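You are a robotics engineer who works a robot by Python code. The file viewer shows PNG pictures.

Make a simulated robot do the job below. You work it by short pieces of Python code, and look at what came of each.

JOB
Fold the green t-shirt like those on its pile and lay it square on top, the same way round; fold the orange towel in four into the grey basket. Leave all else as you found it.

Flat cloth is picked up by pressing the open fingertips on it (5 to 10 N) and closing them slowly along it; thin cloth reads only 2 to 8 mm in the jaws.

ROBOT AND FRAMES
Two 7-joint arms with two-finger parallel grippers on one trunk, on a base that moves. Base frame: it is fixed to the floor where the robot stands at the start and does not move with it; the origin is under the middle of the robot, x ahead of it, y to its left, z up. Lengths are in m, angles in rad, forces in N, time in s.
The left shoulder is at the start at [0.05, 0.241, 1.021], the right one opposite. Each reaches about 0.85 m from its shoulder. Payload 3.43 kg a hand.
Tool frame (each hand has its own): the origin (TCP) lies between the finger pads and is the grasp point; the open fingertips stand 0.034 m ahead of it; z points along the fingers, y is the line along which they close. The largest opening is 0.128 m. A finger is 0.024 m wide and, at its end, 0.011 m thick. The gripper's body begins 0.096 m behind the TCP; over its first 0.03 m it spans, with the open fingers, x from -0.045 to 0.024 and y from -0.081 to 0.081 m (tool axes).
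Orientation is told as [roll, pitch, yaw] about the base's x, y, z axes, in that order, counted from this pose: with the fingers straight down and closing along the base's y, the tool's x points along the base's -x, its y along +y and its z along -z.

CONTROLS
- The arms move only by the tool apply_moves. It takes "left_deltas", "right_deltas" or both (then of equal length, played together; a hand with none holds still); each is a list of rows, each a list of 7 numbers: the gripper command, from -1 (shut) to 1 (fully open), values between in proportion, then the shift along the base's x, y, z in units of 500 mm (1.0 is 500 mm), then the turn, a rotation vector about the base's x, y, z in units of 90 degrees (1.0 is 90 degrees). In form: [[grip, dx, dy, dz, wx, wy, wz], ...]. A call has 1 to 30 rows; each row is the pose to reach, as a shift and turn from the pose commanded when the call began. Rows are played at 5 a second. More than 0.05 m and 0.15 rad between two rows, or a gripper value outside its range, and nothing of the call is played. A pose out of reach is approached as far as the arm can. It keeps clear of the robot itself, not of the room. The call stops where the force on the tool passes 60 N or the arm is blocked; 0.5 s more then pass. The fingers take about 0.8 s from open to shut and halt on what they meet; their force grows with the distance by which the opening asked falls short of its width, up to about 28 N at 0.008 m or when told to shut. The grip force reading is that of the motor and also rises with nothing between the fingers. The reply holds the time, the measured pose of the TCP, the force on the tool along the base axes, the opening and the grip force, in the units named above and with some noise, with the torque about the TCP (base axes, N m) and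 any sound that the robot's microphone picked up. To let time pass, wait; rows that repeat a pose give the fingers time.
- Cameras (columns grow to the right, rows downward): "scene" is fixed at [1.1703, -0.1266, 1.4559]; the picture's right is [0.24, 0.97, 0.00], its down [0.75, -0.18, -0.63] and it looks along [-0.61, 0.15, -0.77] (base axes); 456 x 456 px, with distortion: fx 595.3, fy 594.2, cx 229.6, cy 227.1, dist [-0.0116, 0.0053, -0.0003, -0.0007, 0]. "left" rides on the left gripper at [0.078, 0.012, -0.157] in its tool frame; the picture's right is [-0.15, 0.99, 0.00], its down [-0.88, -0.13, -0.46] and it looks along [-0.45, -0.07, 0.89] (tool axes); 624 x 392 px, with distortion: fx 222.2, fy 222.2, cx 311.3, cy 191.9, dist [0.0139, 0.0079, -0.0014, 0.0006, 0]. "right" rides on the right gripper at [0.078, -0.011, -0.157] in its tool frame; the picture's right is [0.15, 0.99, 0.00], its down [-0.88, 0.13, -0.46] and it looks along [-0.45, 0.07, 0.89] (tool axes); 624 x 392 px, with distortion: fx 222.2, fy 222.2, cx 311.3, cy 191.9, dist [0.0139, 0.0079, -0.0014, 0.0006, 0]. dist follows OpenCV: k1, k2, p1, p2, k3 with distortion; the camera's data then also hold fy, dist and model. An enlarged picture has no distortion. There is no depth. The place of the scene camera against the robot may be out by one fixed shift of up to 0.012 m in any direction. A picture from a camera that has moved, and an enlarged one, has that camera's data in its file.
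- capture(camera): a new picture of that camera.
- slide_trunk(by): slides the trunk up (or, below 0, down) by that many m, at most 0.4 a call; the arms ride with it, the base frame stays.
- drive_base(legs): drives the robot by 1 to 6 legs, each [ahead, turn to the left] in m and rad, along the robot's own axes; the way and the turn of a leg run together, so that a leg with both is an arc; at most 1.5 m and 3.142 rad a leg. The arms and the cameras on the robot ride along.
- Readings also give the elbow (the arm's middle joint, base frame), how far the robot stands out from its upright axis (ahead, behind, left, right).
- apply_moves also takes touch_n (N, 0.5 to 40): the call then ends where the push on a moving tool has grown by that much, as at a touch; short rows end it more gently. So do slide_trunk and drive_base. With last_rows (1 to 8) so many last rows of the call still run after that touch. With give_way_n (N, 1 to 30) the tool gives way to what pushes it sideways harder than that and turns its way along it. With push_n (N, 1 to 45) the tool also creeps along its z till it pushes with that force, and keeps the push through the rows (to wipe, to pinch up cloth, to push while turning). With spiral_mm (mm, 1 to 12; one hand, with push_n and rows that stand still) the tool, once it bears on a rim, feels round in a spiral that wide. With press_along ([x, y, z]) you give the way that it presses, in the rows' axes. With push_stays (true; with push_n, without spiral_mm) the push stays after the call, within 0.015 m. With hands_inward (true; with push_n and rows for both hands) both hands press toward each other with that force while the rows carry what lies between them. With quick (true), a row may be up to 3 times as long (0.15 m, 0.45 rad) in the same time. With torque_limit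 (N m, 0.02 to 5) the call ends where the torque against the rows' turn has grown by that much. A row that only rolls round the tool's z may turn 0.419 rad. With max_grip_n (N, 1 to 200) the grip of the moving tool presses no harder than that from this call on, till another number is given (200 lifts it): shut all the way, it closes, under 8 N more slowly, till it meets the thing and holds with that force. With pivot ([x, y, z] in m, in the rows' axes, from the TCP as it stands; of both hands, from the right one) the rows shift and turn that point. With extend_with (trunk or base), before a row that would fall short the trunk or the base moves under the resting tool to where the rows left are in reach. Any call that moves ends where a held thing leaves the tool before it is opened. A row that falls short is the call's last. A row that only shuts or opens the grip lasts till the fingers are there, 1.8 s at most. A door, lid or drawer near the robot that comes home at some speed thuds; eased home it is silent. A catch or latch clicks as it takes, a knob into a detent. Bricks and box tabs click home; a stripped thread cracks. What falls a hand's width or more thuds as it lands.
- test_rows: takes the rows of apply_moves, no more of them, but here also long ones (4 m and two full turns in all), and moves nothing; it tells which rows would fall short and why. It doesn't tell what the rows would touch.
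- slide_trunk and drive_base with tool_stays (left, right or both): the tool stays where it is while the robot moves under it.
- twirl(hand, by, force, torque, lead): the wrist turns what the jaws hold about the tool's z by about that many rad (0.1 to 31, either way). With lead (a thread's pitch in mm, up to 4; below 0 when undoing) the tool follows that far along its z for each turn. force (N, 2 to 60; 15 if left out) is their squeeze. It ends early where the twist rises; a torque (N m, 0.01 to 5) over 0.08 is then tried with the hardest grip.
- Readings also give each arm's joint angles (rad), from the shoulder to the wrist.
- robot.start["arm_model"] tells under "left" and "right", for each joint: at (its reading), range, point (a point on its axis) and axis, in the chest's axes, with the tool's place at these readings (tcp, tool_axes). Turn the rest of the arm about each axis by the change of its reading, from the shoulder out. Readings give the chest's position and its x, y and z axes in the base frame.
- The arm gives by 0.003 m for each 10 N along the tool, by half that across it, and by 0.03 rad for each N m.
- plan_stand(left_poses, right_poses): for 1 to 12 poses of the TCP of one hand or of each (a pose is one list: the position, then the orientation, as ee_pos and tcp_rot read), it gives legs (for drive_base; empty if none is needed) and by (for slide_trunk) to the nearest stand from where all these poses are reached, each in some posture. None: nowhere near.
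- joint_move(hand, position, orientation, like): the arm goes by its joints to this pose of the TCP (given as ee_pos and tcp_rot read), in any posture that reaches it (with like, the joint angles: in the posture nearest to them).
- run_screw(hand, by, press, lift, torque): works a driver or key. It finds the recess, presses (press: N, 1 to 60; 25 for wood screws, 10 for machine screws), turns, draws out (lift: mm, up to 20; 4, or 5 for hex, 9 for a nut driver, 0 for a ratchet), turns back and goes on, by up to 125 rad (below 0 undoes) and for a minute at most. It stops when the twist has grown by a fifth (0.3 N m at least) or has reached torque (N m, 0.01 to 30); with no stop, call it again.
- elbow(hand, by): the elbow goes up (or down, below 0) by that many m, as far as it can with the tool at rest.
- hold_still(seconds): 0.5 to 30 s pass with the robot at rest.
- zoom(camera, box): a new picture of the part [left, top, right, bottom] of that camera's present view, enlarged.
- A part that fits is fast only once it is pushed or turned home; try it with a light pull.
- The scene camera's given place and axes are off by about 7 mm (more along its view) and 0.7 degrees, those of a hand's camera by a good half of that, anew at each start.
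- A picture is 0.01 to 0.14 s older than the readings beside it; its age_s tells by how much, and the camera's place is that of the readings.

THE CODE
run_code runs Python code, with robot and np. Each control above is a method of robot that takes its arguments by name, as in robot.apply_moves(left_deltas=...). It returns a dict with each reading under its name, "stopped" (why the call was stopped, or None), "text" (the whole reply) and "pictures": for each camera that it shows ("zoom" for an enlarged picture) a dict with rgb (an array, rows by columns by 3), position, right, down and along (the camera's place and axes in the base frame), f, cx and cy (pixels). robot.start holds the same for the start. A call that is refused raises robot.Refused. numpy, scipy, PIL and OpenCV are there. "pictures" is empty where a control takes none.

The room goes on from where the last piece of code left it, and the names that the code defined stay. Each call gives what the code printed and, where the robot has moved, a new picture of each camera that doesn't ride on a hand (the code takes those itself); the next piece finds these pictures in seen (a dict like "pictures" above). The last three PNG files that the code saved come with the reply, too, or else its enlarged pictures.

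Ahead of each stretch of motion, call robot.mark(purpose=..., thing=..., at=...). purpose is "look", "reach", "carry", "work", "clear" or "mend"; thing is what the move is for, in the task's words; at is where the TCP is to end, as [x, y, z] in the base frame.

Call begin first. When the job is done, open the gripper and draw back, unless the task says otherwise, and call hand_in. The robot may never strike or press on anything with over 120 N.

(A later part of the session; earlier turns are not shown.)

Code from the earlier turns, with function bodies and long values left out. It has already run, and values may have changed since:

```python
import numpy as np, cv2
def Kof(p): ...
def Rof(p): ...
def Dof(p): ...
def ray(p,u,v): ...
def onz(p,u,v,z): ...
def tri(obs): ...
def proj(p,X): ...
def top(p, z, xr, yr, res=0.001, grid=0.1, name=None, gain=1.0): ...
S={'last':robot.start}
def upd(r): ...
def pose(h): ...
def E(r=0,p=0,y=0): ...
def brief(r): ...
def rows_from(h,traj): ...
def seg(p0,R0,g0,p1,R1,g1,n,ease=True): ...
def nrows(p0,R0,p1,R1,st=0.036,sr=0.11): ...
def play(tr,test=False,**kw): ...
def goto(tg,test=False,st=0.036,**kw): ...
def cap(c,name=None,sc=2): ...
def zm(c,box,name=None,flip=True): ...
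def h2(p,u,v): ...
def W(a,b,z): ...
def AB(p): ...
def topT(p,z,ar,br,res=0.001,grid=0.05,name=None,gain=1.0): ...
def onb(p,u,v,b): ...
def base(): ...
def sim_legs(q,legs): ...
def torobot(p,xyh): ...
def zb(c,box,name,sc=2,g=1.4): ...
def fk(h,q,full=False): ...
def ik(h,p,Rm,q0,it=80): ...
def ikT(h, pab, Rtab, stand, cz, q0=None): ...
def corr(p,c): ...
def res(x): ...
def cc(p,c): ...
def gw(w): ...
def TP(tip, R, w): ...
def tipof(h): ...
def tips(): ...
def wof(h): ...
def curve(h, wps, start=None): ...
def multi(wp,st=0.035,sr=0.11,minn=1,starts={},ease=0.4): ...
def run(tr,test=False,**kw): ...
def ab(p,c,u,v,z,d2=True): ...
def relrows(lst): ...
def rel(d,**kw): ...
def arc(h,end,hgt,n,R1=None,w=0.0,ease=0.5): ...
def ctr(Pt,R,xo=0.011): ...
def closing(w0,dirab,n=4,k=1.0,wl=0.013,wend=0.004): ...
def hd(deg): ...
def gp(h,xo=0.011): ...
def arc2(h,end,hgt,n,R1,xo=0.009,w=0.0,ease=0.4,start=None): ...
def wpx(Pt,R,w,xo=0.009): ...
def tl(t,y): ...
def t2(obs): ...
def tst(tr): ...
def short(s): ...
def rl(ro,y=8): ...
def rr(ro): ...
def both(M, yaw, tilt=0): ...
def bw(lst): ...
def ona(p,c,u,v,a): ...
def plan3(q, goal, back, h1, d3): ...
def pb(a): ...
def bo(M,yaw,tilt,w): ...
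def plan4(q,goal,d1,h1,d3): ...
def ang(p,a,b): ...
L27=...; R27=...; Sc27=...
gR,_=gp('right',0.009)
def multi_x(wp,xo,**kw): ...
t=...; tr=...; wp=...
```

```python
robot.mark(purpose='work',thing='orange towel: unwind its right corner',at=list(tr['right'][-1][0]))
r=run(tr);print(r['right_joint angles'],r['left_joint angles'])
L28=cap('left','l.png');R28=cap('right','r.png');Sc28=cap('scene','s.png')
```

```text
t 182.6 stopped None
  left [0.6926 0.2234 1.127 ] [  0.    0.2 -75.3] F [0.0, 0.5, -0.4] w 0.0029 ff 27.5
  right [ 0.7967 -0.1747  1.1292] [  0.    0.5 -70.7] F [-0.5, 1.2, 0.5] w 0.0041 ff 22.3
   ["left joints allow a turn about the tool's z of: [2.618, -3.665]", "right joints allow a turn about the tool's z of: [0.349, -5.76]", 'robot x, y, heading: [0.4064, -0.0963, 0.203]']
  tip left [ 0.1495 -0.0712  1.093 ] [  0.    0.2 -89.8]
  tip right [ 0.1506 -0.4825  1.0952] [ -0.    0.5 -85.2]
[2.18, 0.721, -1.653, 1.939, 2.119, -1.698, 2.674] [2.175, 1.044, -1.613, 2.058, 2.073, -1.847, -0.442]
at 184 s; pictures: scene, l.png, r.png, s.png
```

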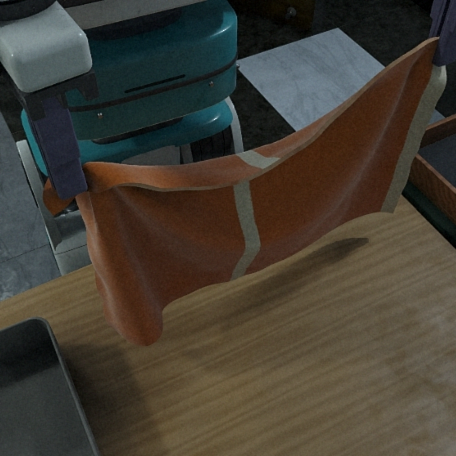

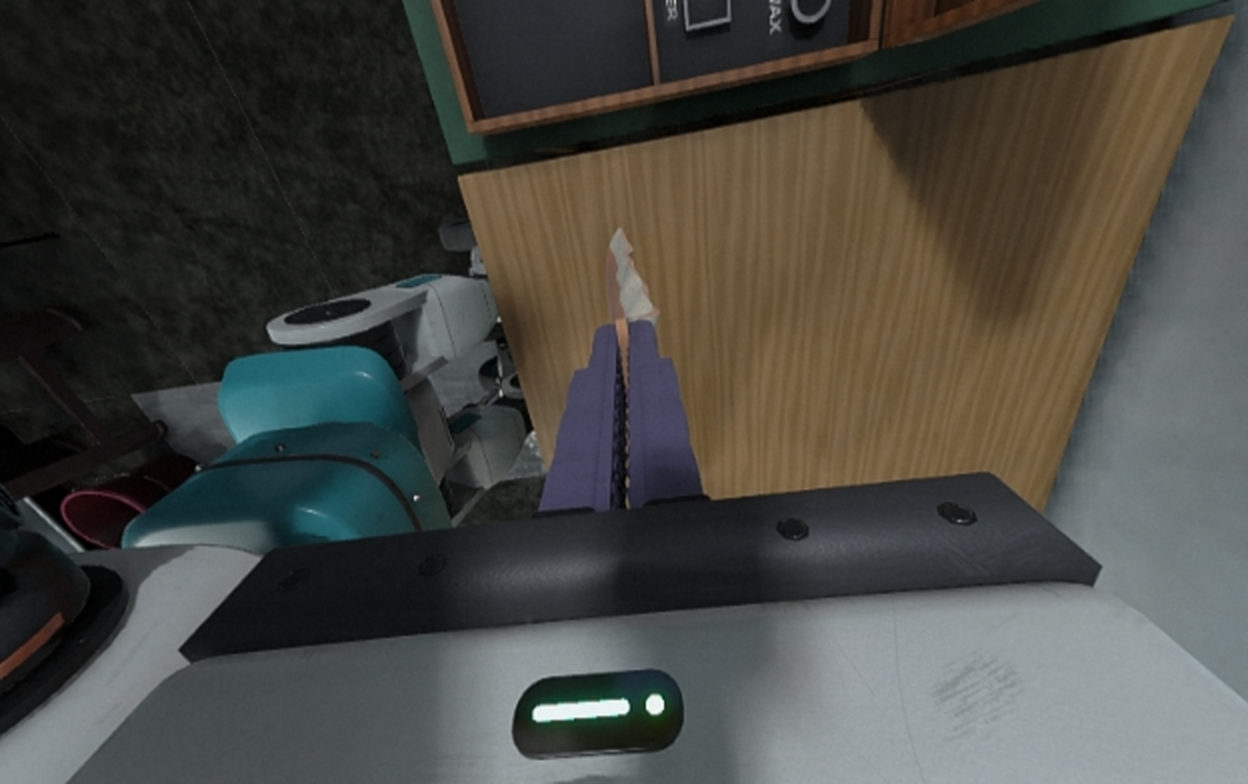

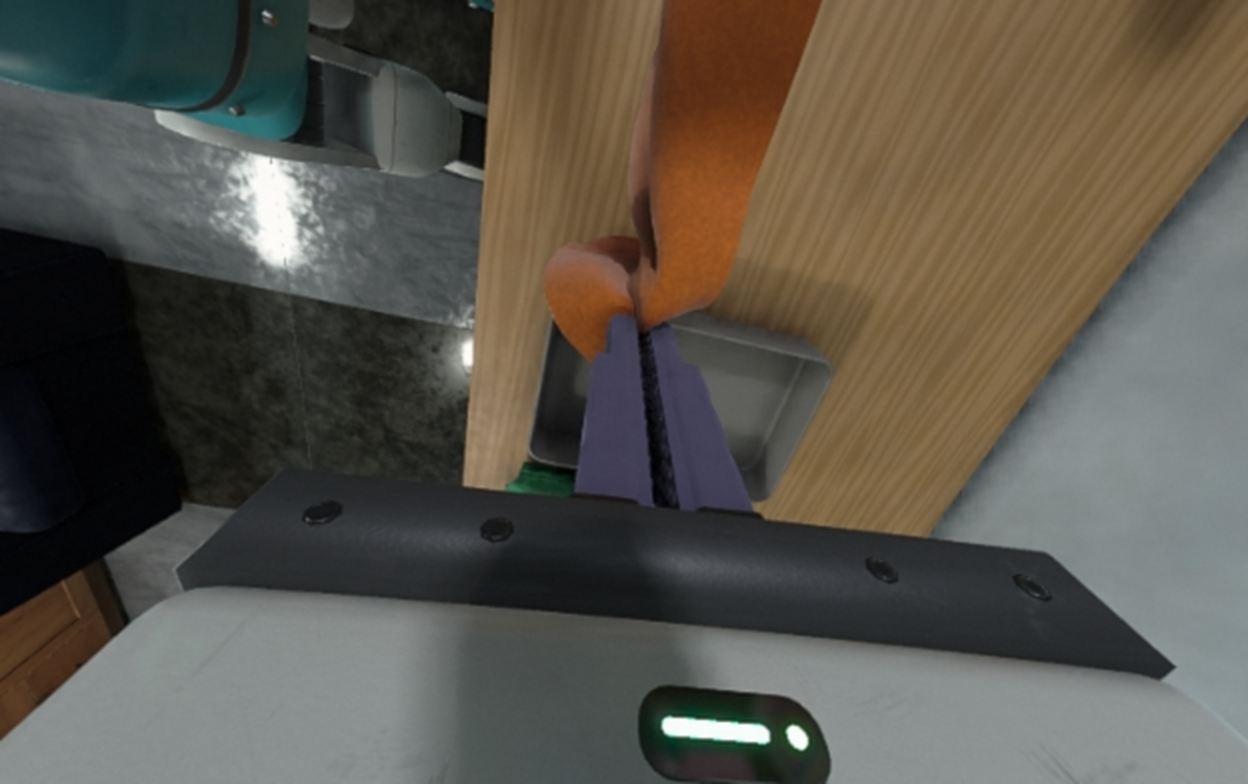

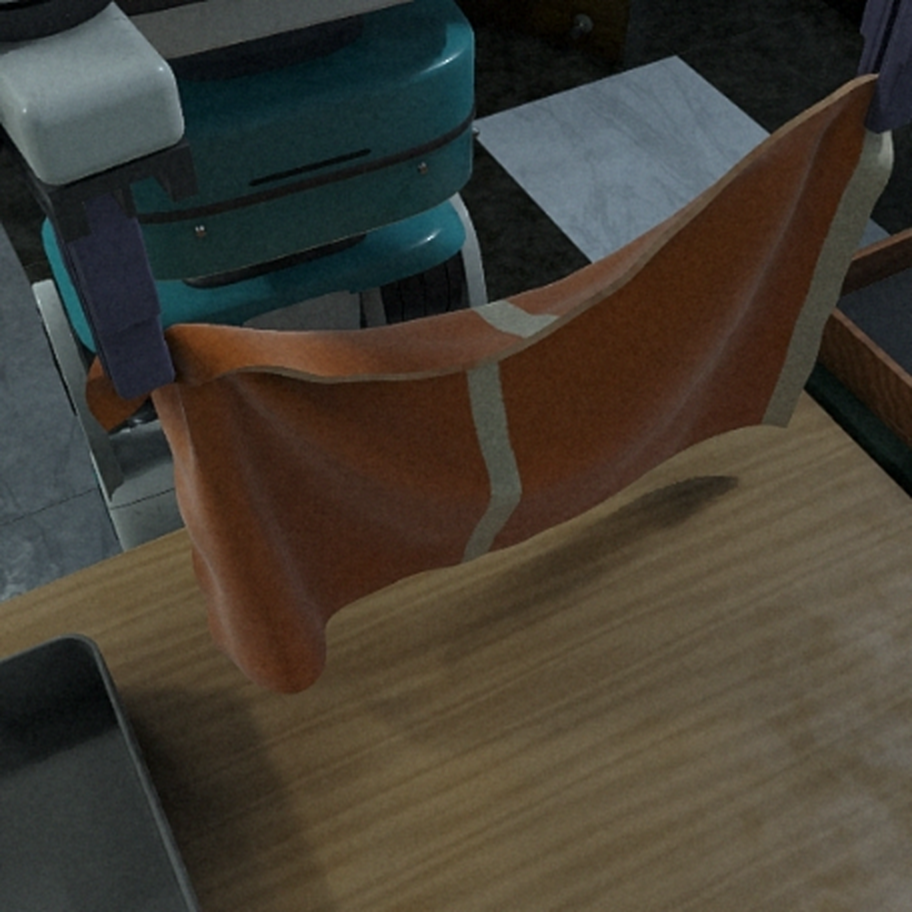

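```python
RRt=E(0,0,-86);RLt=E(0,0,-90)
path=[(0.135,1.085),(0.165,1.045),(0.235,0.995),(0.31,0.95),(0.378,0.915)]
wp={'right':[((a,-0.481,z+0.002),RRt,0) for a,z in path],'left':[((a,-0.066,z),RLt,0) for a,z in path]}
tr=multi_x(wp,{'right':0.009},st=0.024);t=tst(tr);print(len(tr['right']),short(t))
if 'every row' in t:
    robot.mark(purpose='work',thing='orange towel: lay its lower half flat on the table',at=list(tr['left'][-1][0]))
    r=run(tr);print(r['right_joint angles'],r['left_joint angles'])
    L29=cap('left','l.png');R29=cap('right','r.png');Sc29=cap('scene','s.png')
```

```text
14 every row is in reach
t 187.9 stopped None
  left [0.9129 0.285  0.9481] [  0.    0.  -75.5] F [0.0, 0.8, 0.6] w 0.0029 ff 27.8
  right [ 1.0189 -0.1235  0.9505] [ -0.1  -0.2 -71.3] F [0.1, 2.2, 0.0] w 0.0041 ff 21.6
   ["left joints allow a turn about the tool's z of: [1.92, -4.014]", "right joints allow a turn about the tool's z of: [0.873, -5.061]", 'robot x, y, heading: [0.4064, -0.0963, 0.203]']
  tip left [ 0.3782 -0.0668  0.9141] [  0.   0. -90.]
  tip right [ 0.3785 -0.489   0.9165] [ -0.1  -0.2 -85.8]
[1.717, 0.319, -1.831, 1.023, 1.799, -1.468, 2.122] [1.723, 0.644, -1.81, 1.218, 1.735, -1.475, -0.969]
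at 188 s; pictures: scene, l.png, r.png, s.png
```

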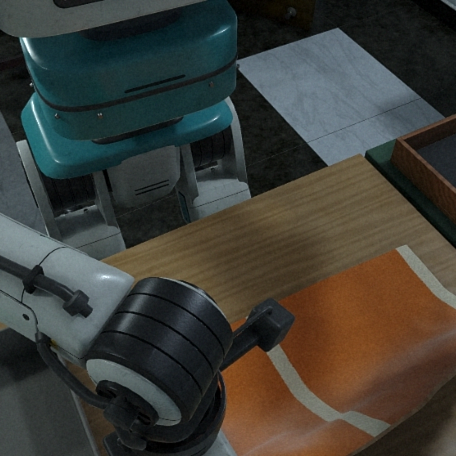

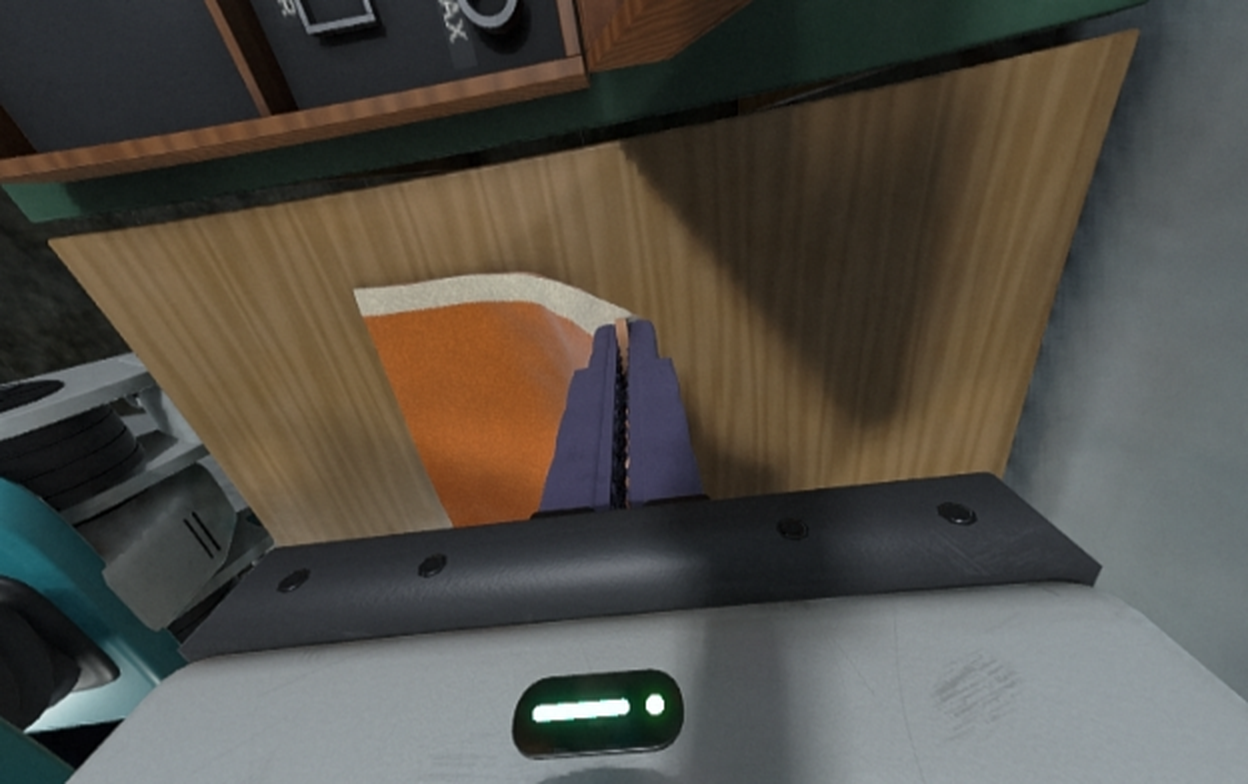

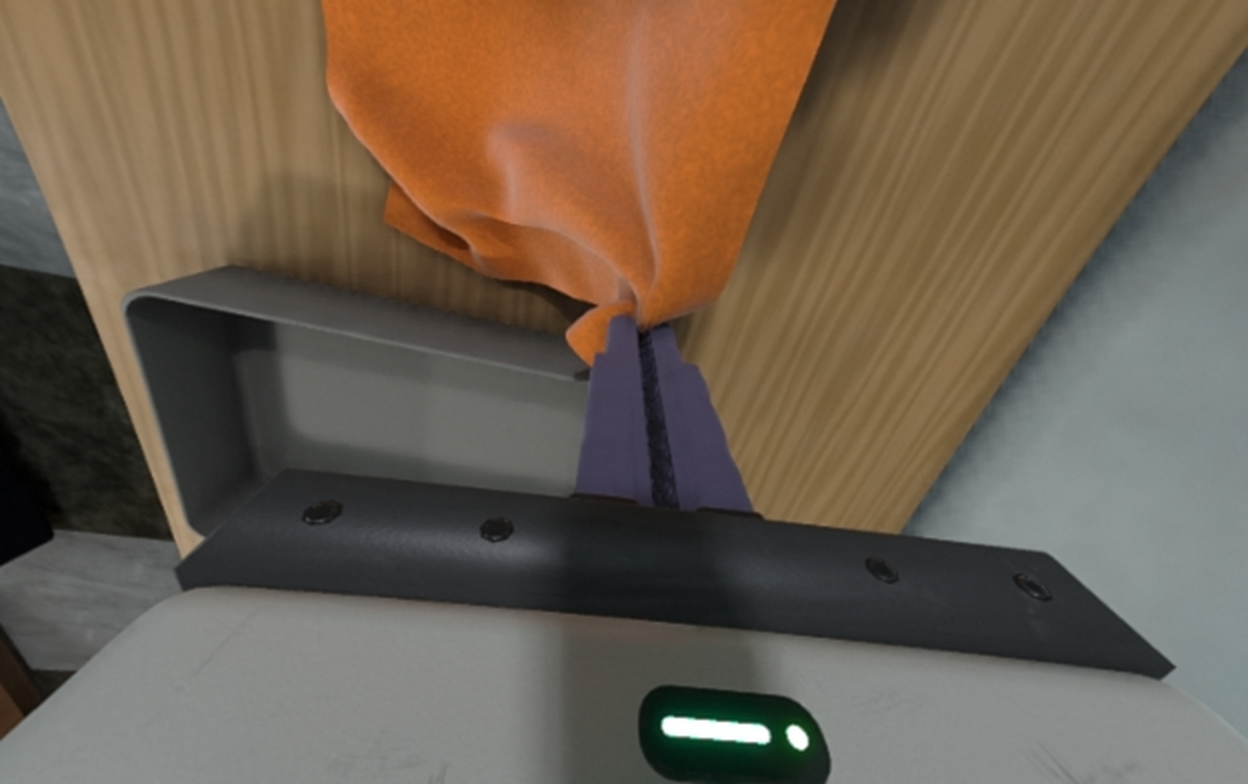

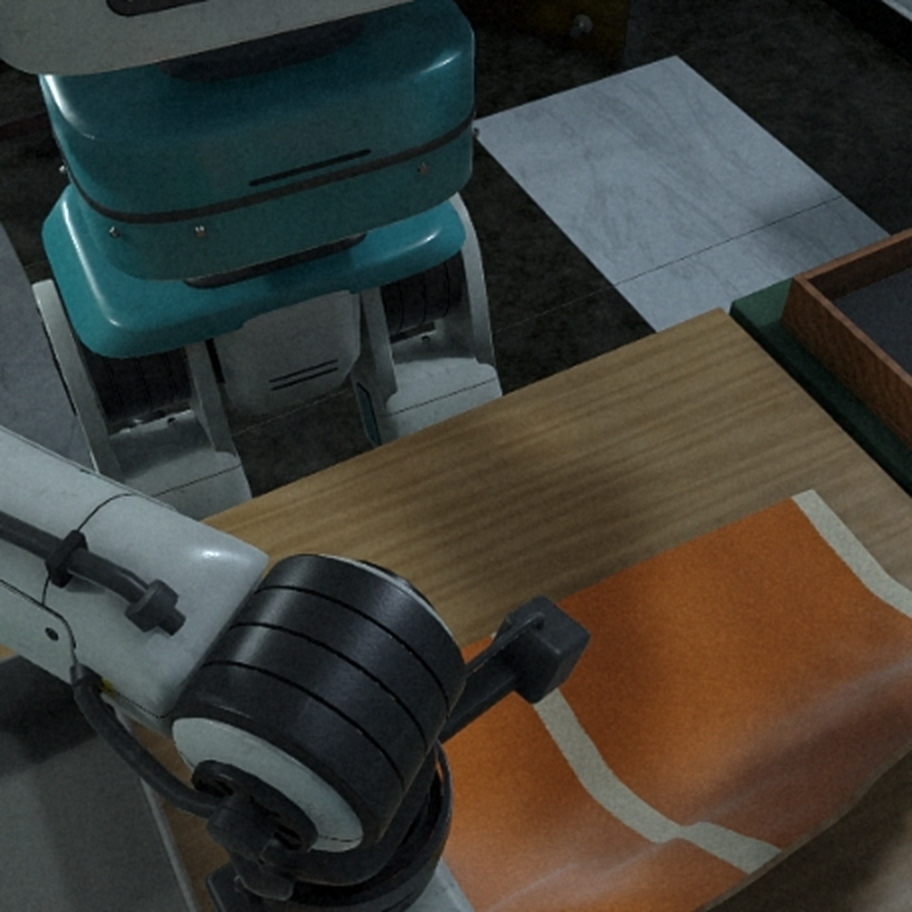

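```python
ZR29=zb('right',[140,0,380,190],'r.png',g=1.1)
topT(cc(R29,'right'),0.786,(0.1,0.5),(-0.6,-0.25),0.0005,name='a.png',gain=1.1)
print(ab(R29,'right',385,225,0.785),ab(R29,'right',328,80,0.79),ab(R29,'right',323,0,0.785),ab(L29,'left',354,290,0.784),ab(L29,'left',453,526,0.784),ab(Sc29,'scene',812,489,0.784),ab(Sc29,'scene',462,648,0.784))
```

```text
[ 0.208  -0.4938  0.785 ] [ 0.1812 -0.4176  0.79  ] [ 0.1798 -0.3808  0.785 ] [ 0.179  -0.0477  0.784 ] [ 0.1766 -0.2839  0.784 ] [ 0.1747 -0.0461  0.784 ] [ 0.1739 -0.3345  0.784 ]
at 188 s; pictures: r.png, a.png
```

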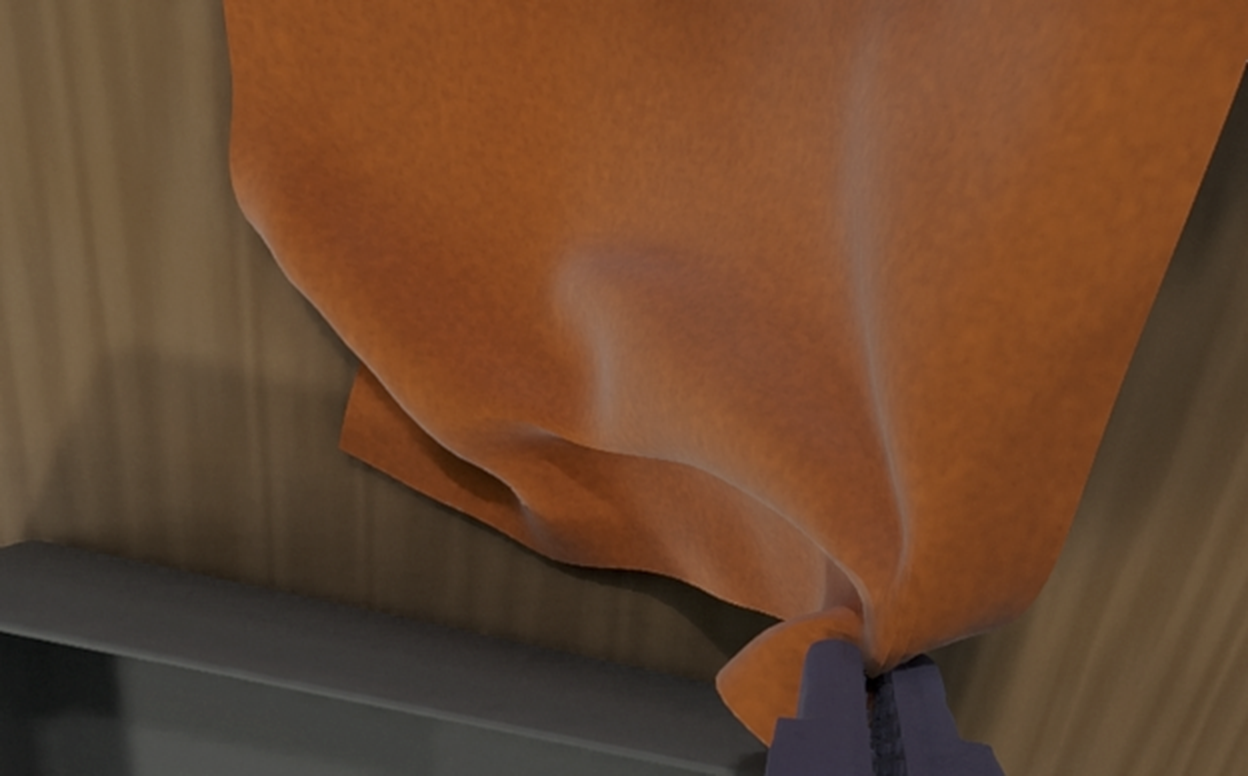

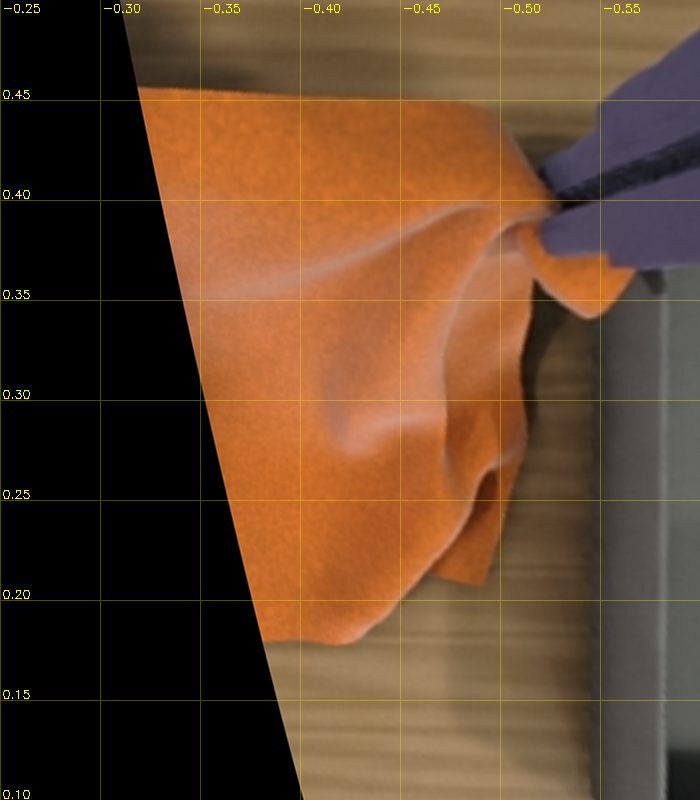

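```python
RLr=E(0,-8,0)*E(0,20,-90);RRr=E(0,-8,0)*E(0,0,-88)
wp={'left':[((0.412,-0.066,0.86),E(0,-4,0)*E(0,14,-90),0),((0.446,-0.066,0.794),RLr,0)],'right':[((0.402,-0.490,0.86),E(0,-4,0)*E(0,0,-87),0),((0.426,-0.490,0.791),RRr,0)]}
tr=multi(wp,st=0.022)
RLr2=E(0,-14,0)*E(0,20,-90);RRr2=E(0,-13,0)*E(0,0,-88)
tr['left']+=[TP((0.446+d,-0.066,0.794+z),R,w) for d,z,R,w in [(0.003,0.001,RLr,0.018),(0.012,0.003,E(0,-11,0)*E(0,20,-90),0.034),(0.022,0.006,RLr2,0.046),(0.028,0.012,RLr2,0.046),(0.028,0.03,RLr2,0.046)]]
tr['right']+=[TP((0.426+d,-0.490,0.791+z),R,w) for d,z,R,w in [(0.003,0.001,RRr,0.018),(0.010,0.002,E(0,-11,0)*E(0,0,-88),0.034),(0.018,0.004,RRr2,0.046),(0.020,0.012,RRr2,0.046),(0.020,0.032,RRr2,0.046)]]
st={'left':(np.array([0.474,-0.066,0.824]),RLr2,0.046),'right':(np.array([0.446,-0.49,0.823]),RRr2,0.046)}
t3=multi({'left':[((0.42,-0.066,0.875),E(0,-10,0)*E(0,15,-90),0.04),((0.26,-0.066,0.885),E(0,0,-90),0.036)],'right':[((0.40,-0.485,0.885),E(0,-10,0)*E(0,0,-88),0.04),((0.27,-0.485,0.90),E(0,0,-88),0.036)]},starts=st,ease=0.2)
tr={h:tr[h]+t3[h] for h in tr};t=tst(tr);print(len(tr['left']),short(t))
if 'every row' in t:
    robot.mark(purpose='work',thing='orange towel: lay it flat and let go',at=list(tr['left'][-1][0]))
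    r=run(tr)
    L30=cap('left','l.png');R30=cap('right','r.png');Sc30=cap('scene','s.png')
```

```text
19 every row is in reach
t 192.7 stopped None
  left [0.7983 0.2568 0.9204] [  0.3   0.1 -75.3] F [0.3, 0.3, 0.1] w 0.0377 ff 0.0
  right [ 0.9134 -0.1476  0.9344] [  0.1   0.  -73.8] F [-0.1, 0.8, 0.5] w 0.0351 ff 0.1
   ["left joints allow a turn about the tool's z of: [2.269, -3.665]", "right joints allow a turn about the tool's z of: [0.524, -5.411]", 'robot x, y, heading: [0.4065, -0.0963, 0.203]']
  tip left [ 0.2604 -0.0654  0.8864] [  0.3   0.1 -89.8]
  tip right [ 0.2705 -0.4858  0.9004] [  0.1   0.  -88.3]
at 193 s; pictures: scene, l.png, r.png, s.png
```

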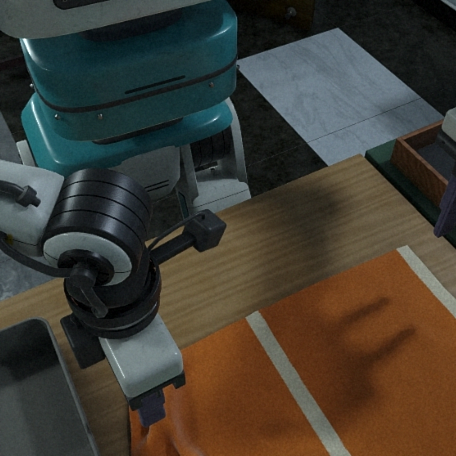

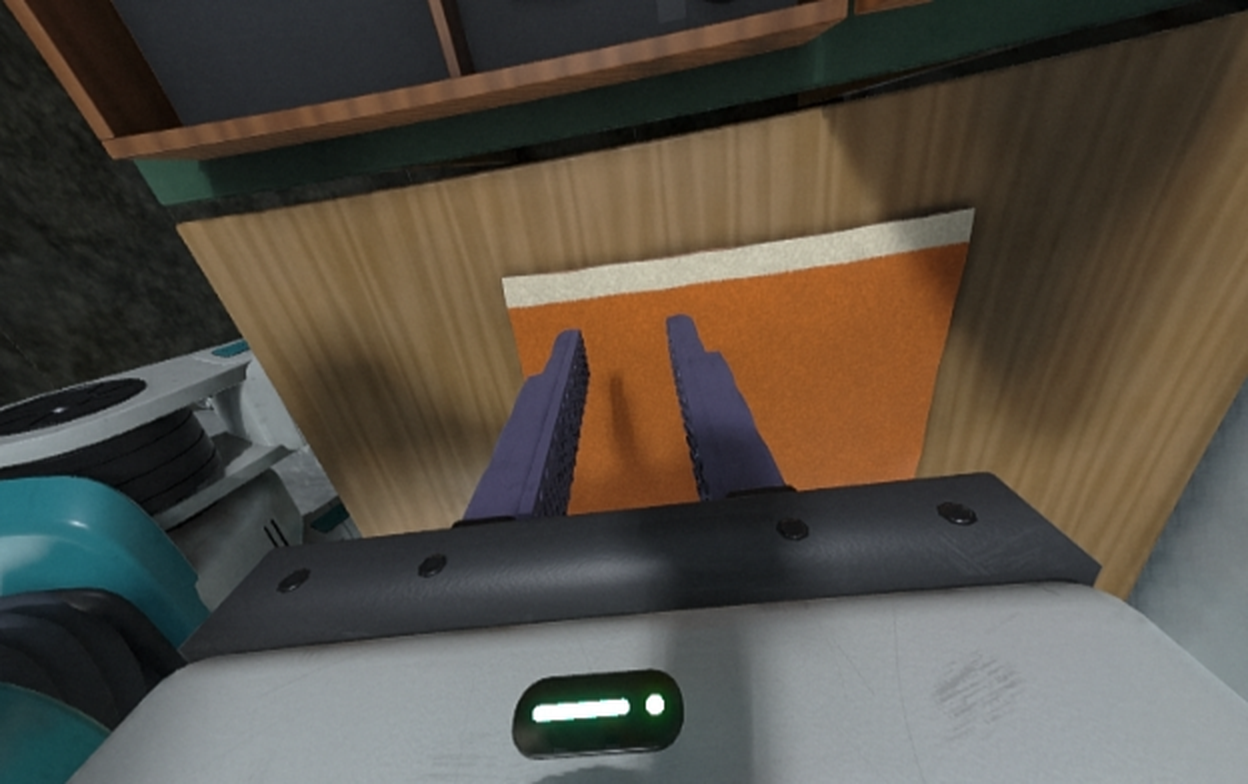

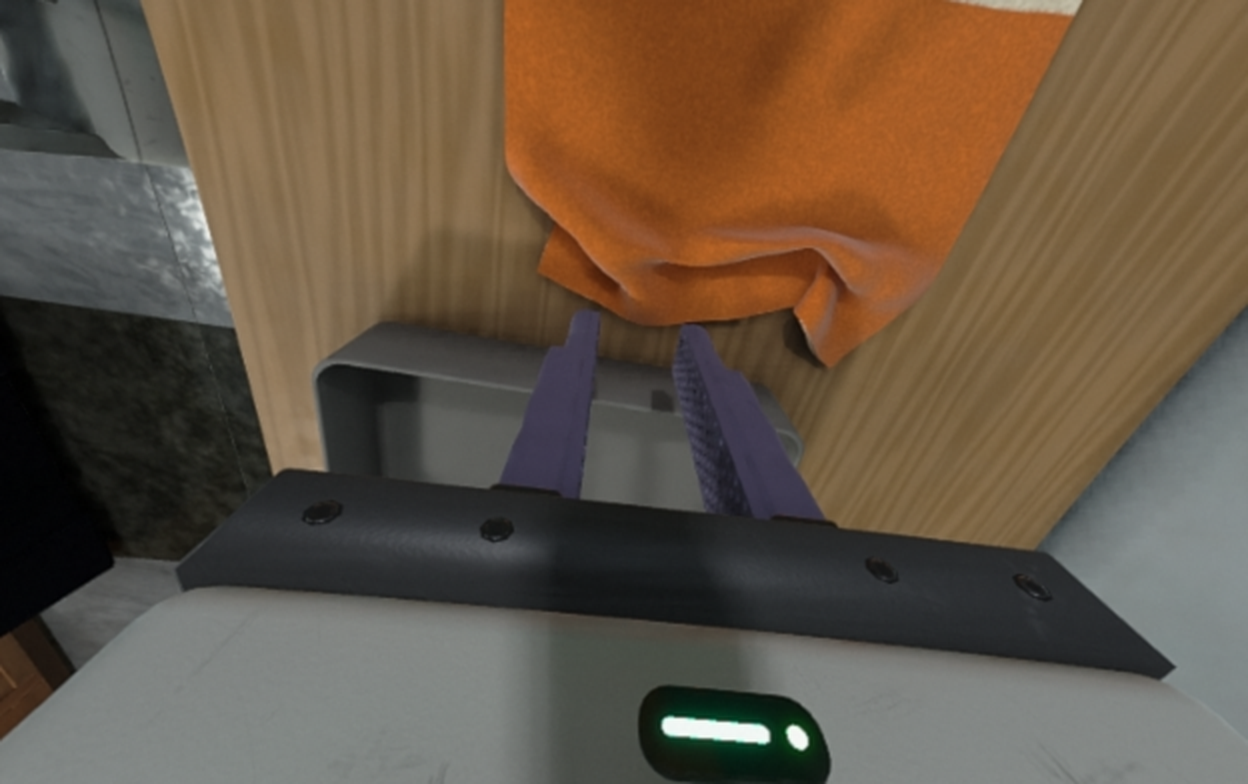

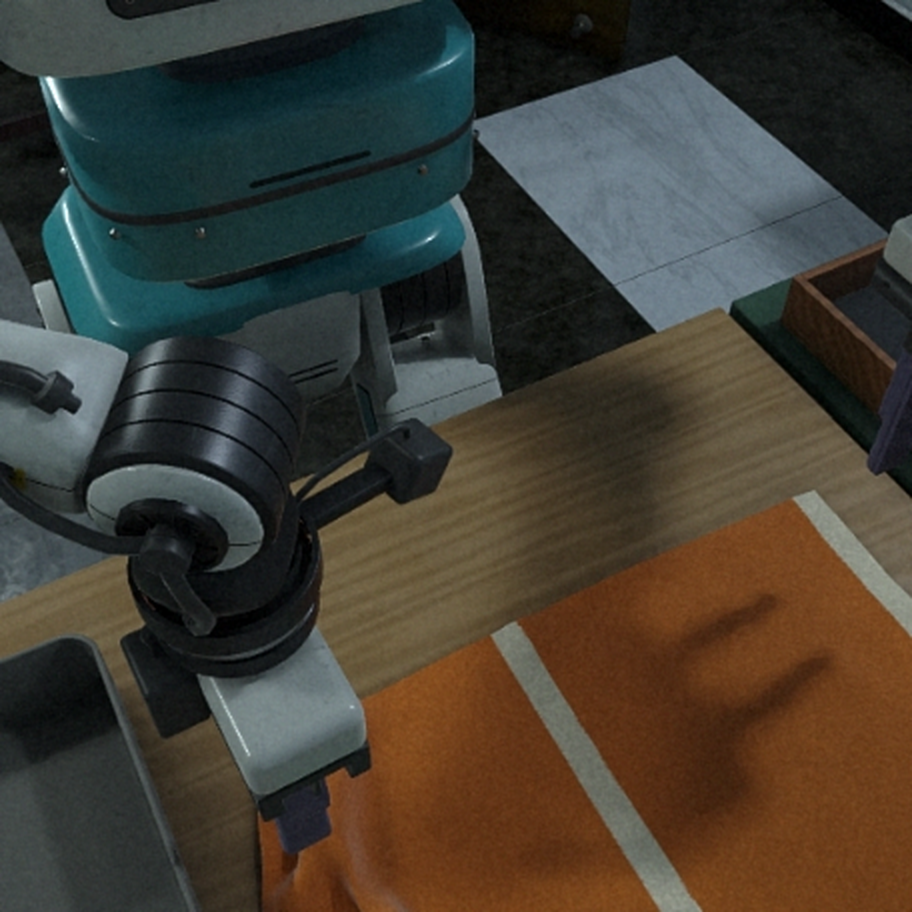

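```python
ZR30=zb('right',[235,50,495,200],'r.png',g=1.1)
topT(cc(R30,'right'),0.786,(0.1,0.55),(-0.6,-0.25),0.0005,name='a.png',gain=1.1)
print('left',ab(L30,'left',502,278,0.784),ab(L30,'left',975,208,0.784),ab(L30,'left',916,474,0.784))
print('right',ab(R30,'right',538,272,0.785),ab(R30,'right',507,160,0.79),ab(R30,'right',829,368,0.785),ab(R30,'right',940,272,0.785),ab(R30,'right',1075,15,0.784),ab(R30,'right',504,0,0.784))
print('scene',ab(Sc30,'scene',814,490,0.784),ab(Sc30,'scene',515,622,0.784),ab(Sc30,'scene',491,634,0.784))
```

```text
left [ 0.1807 -0.0468  0.784 ] [ 0.4786 -0.0468  0.784 ] [ 0.4758 -0.2519  0.784 ]
right [ 0.2085 -0.4915  0.785 ] [ 0.1852 -0.4267  0.79  ] [ 0.4324 -0.5256  0.785 ] [ 0.4778 -0.4444  0.785 ] [ 0.4771 -0.3097  0.784 ] [ 0.1786 -0.3524  0.784 ]
scene [ 0.1761 -0.0454  0.784 ] [ 0.1727 -0.294   0.784 ] [ 0.1734 -0.3126  0.784 ]
at 193 s; pictures: r.png, a.png
```

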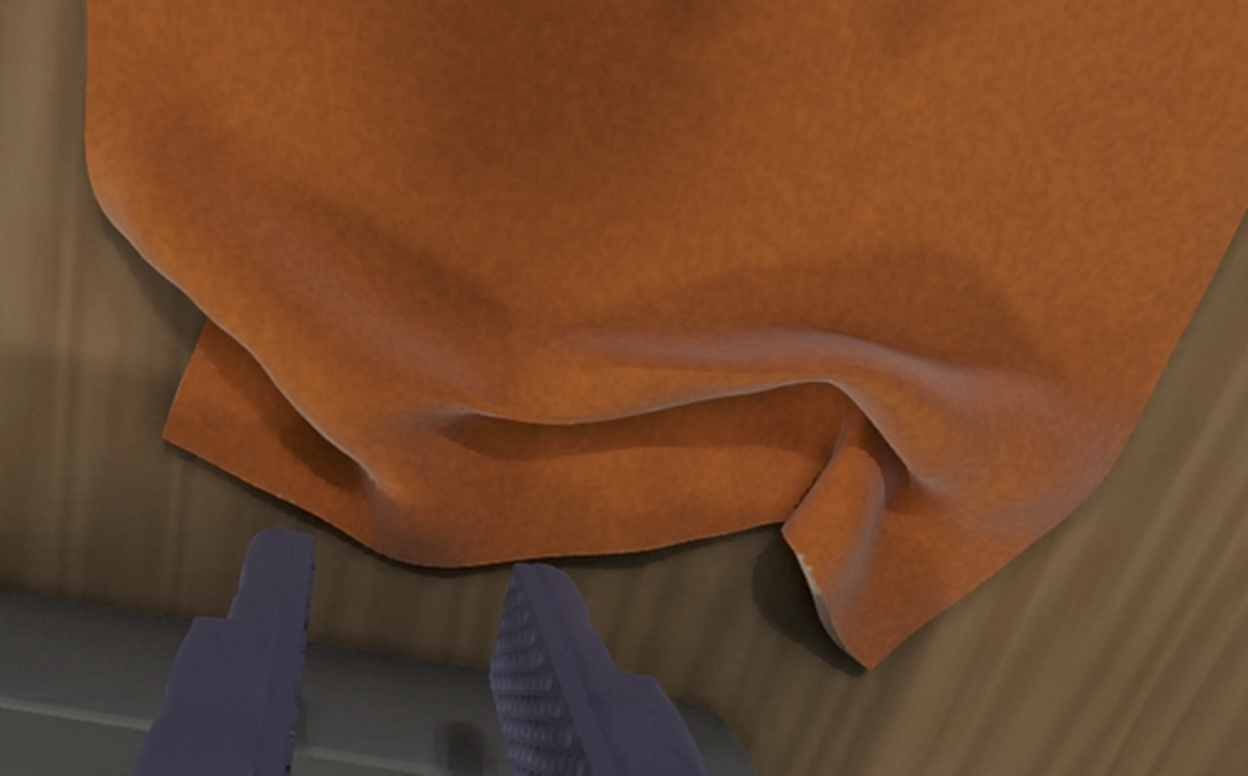

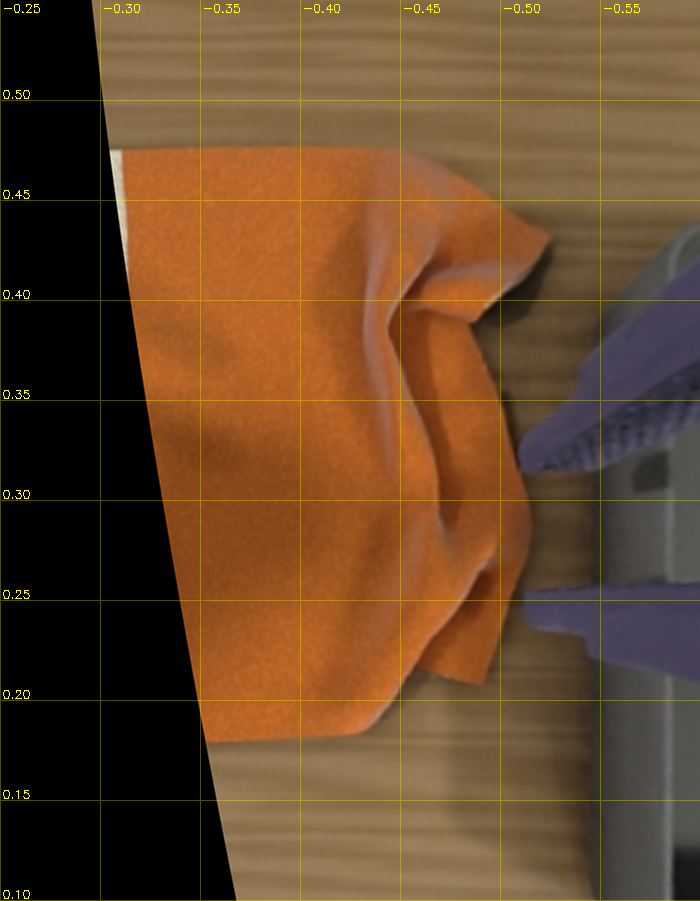

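```python
RRn=E(0,0,-97)
wp={'left':[((0.205,-0.059,0.835),E(0,0,-90),0.028),((0.2015,-0.058,0.803),E(0,0,-90),0.028)],'right':[((0.232,-0.489,0.84),RRn,0.026),((0.2295,-0.4895,0.806),RRn,0.026)]}
tr=multi(wp,st=0.028);t=tst(tr);print(len(tr['left']),short(t))
if 'every row' in t:
    robot.mark(purpose='reach',thing='orange towel: both near corners',at=list(tr['left'][-1][0]))
    r=run(tr);print(r['right_joint angles'])
    ZL31=zb('left',[240,90,400,220],'l.png',g=1.1);ZR31=zb('right',[240,90,400,220],'r.png',g=1.1)
```

```text
4 every row is in reach
t 194.0 stopped None
  left [0.7389 0.2494 0.8358] [ -0.3   0.  -75.9] F [-0.7, 0.8, 0.3] w 0.0297 ff 0.2
  right [ 0.8745 -0.1612  0.8402] [ -0.2   0.1 -82.4] F [-1.2, 1.7, 1.0] w 0.0262 ff 0.1
   ["left joints allow a turn about the tool's z of: [2.443, -3.491]", "right joints allow a turn about the tool's z of: [0.175, -5.76]", 'robot x, y, heading: [0.4064, -0.0963, 0.203]']
  tip left [ 0.2007 -0.0577  0.8018] [ -0.3  -0.  -90.4]
  tip right [ 0.2292 -0.4891  0.8062] [ -0.2   0.1 -96.9]
[1.676, 0.604, -2.023, 1.778, 1.58, -1.169, 2.794]
at 194 s; pictures: scene, l.png, r.png
```

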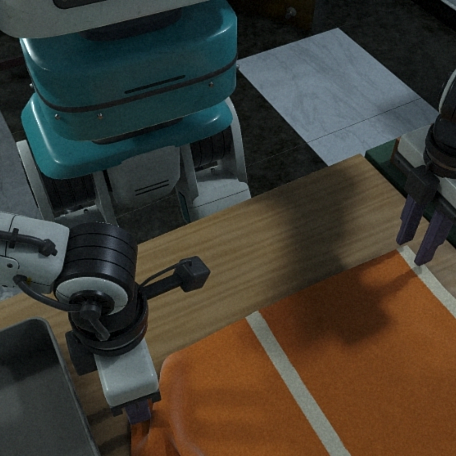

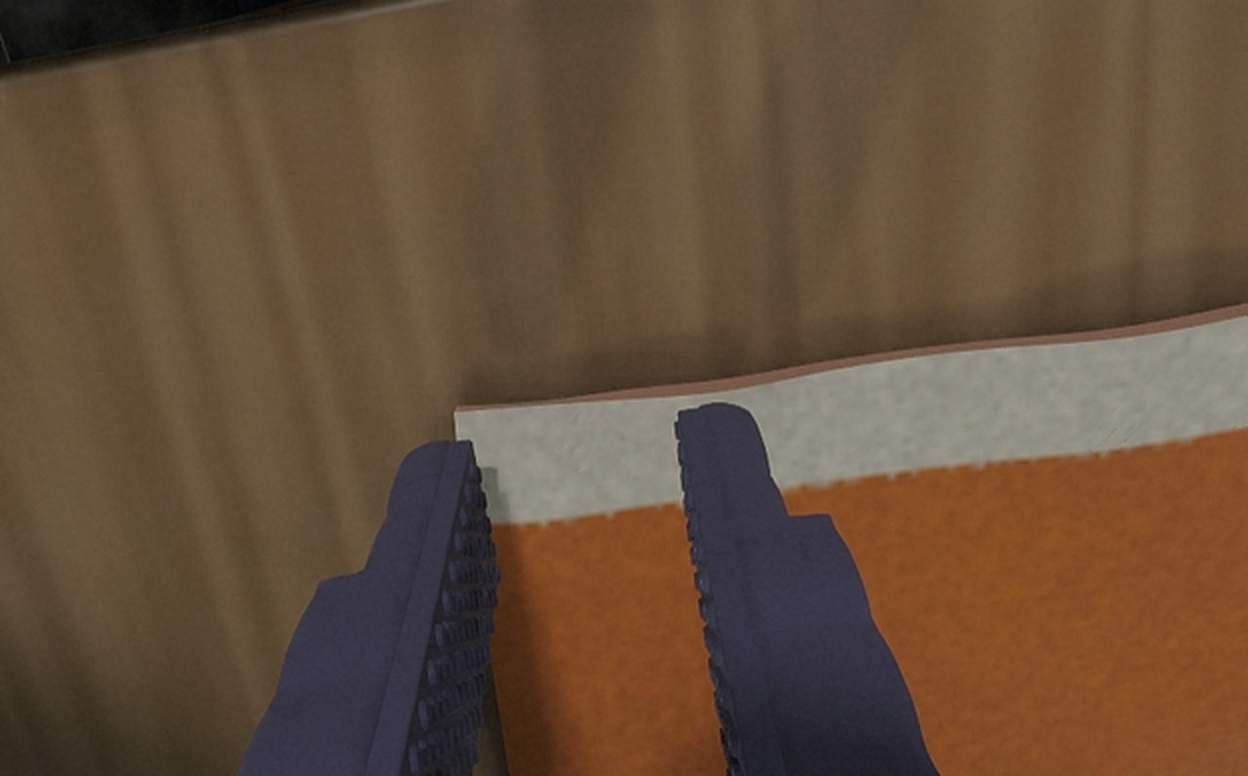

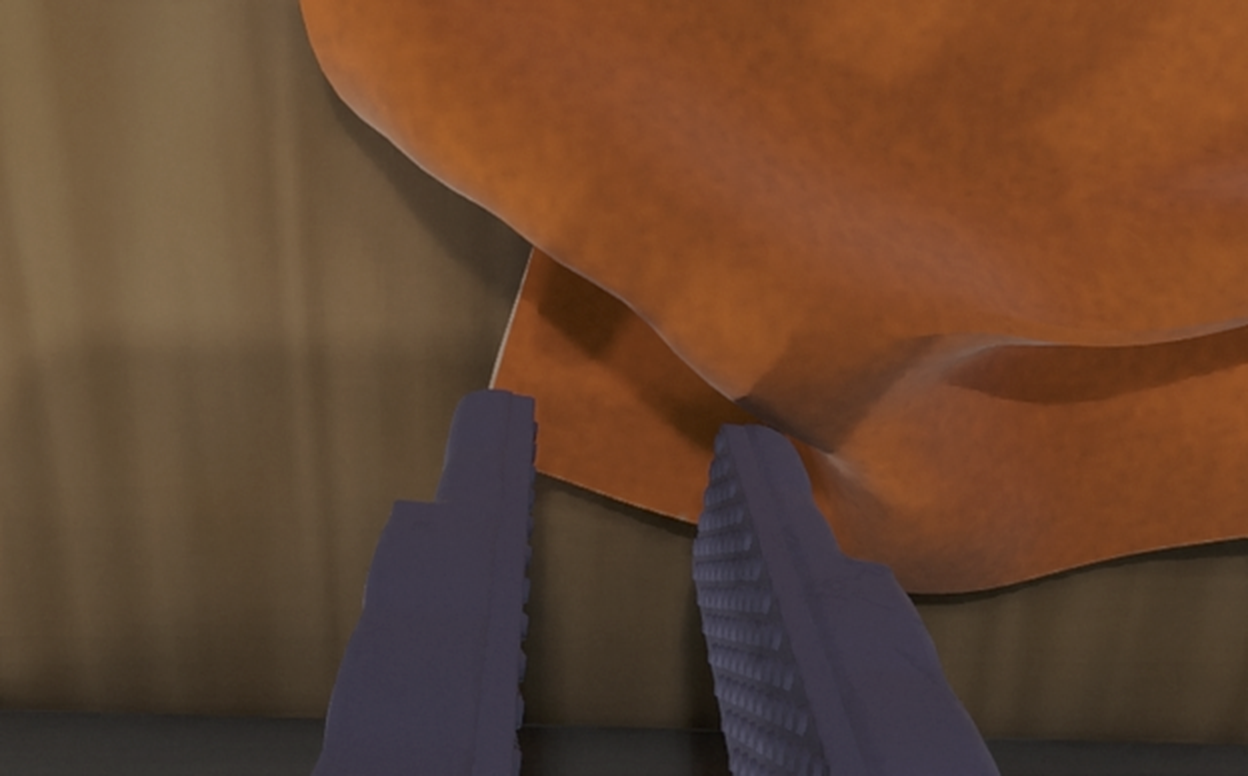

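```python
print(tips())
p=cap('scene','s.png')
```

```text
  tip left [ 0.2007 -0.0577  0.8018] [ -0.3  -0.  -90.4]
  tip right [ 0.2292 -0.4891  0.8062] [ -0.2   0.1 -96.9]
None
at 194 s; pictures: s.png
```

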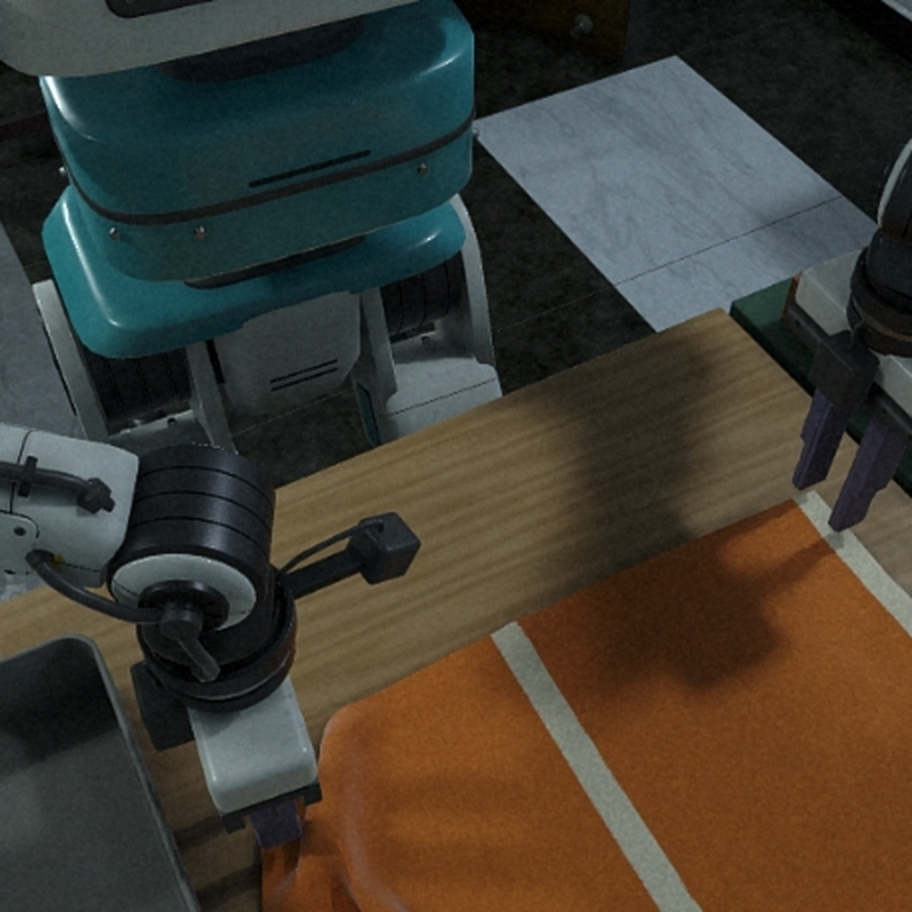

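```python
pL=cap('left','l.png');pR=cap('right','r.png')
print(S['last'].keys())
```

```text
dict_keys(['stopped', 'text', 't', 'left_ee_pos', 'left_tcp_rot', 'left_ft_force', 'left_ft_torque', 'left_grip_width', 'left_finger_force', 'left_joint angles', 'left_elbow', 'right_ee_pos', 'right_tcp_rot', 'right_ft_force', 'right_ft_torque', 'right_grip_width', 'right_finger_force', 'right_joint angles', 'right_elbow', "left joints allow a turn about the tool's z of", "right joints allow a turn about the tool's z of", 'trunk travel left (down, up)', 'robot x, y, heading', 'stands out', 'chest position', 'chest axes', 'pictures'])
at 194 s; pictures: l.png, r.png
```

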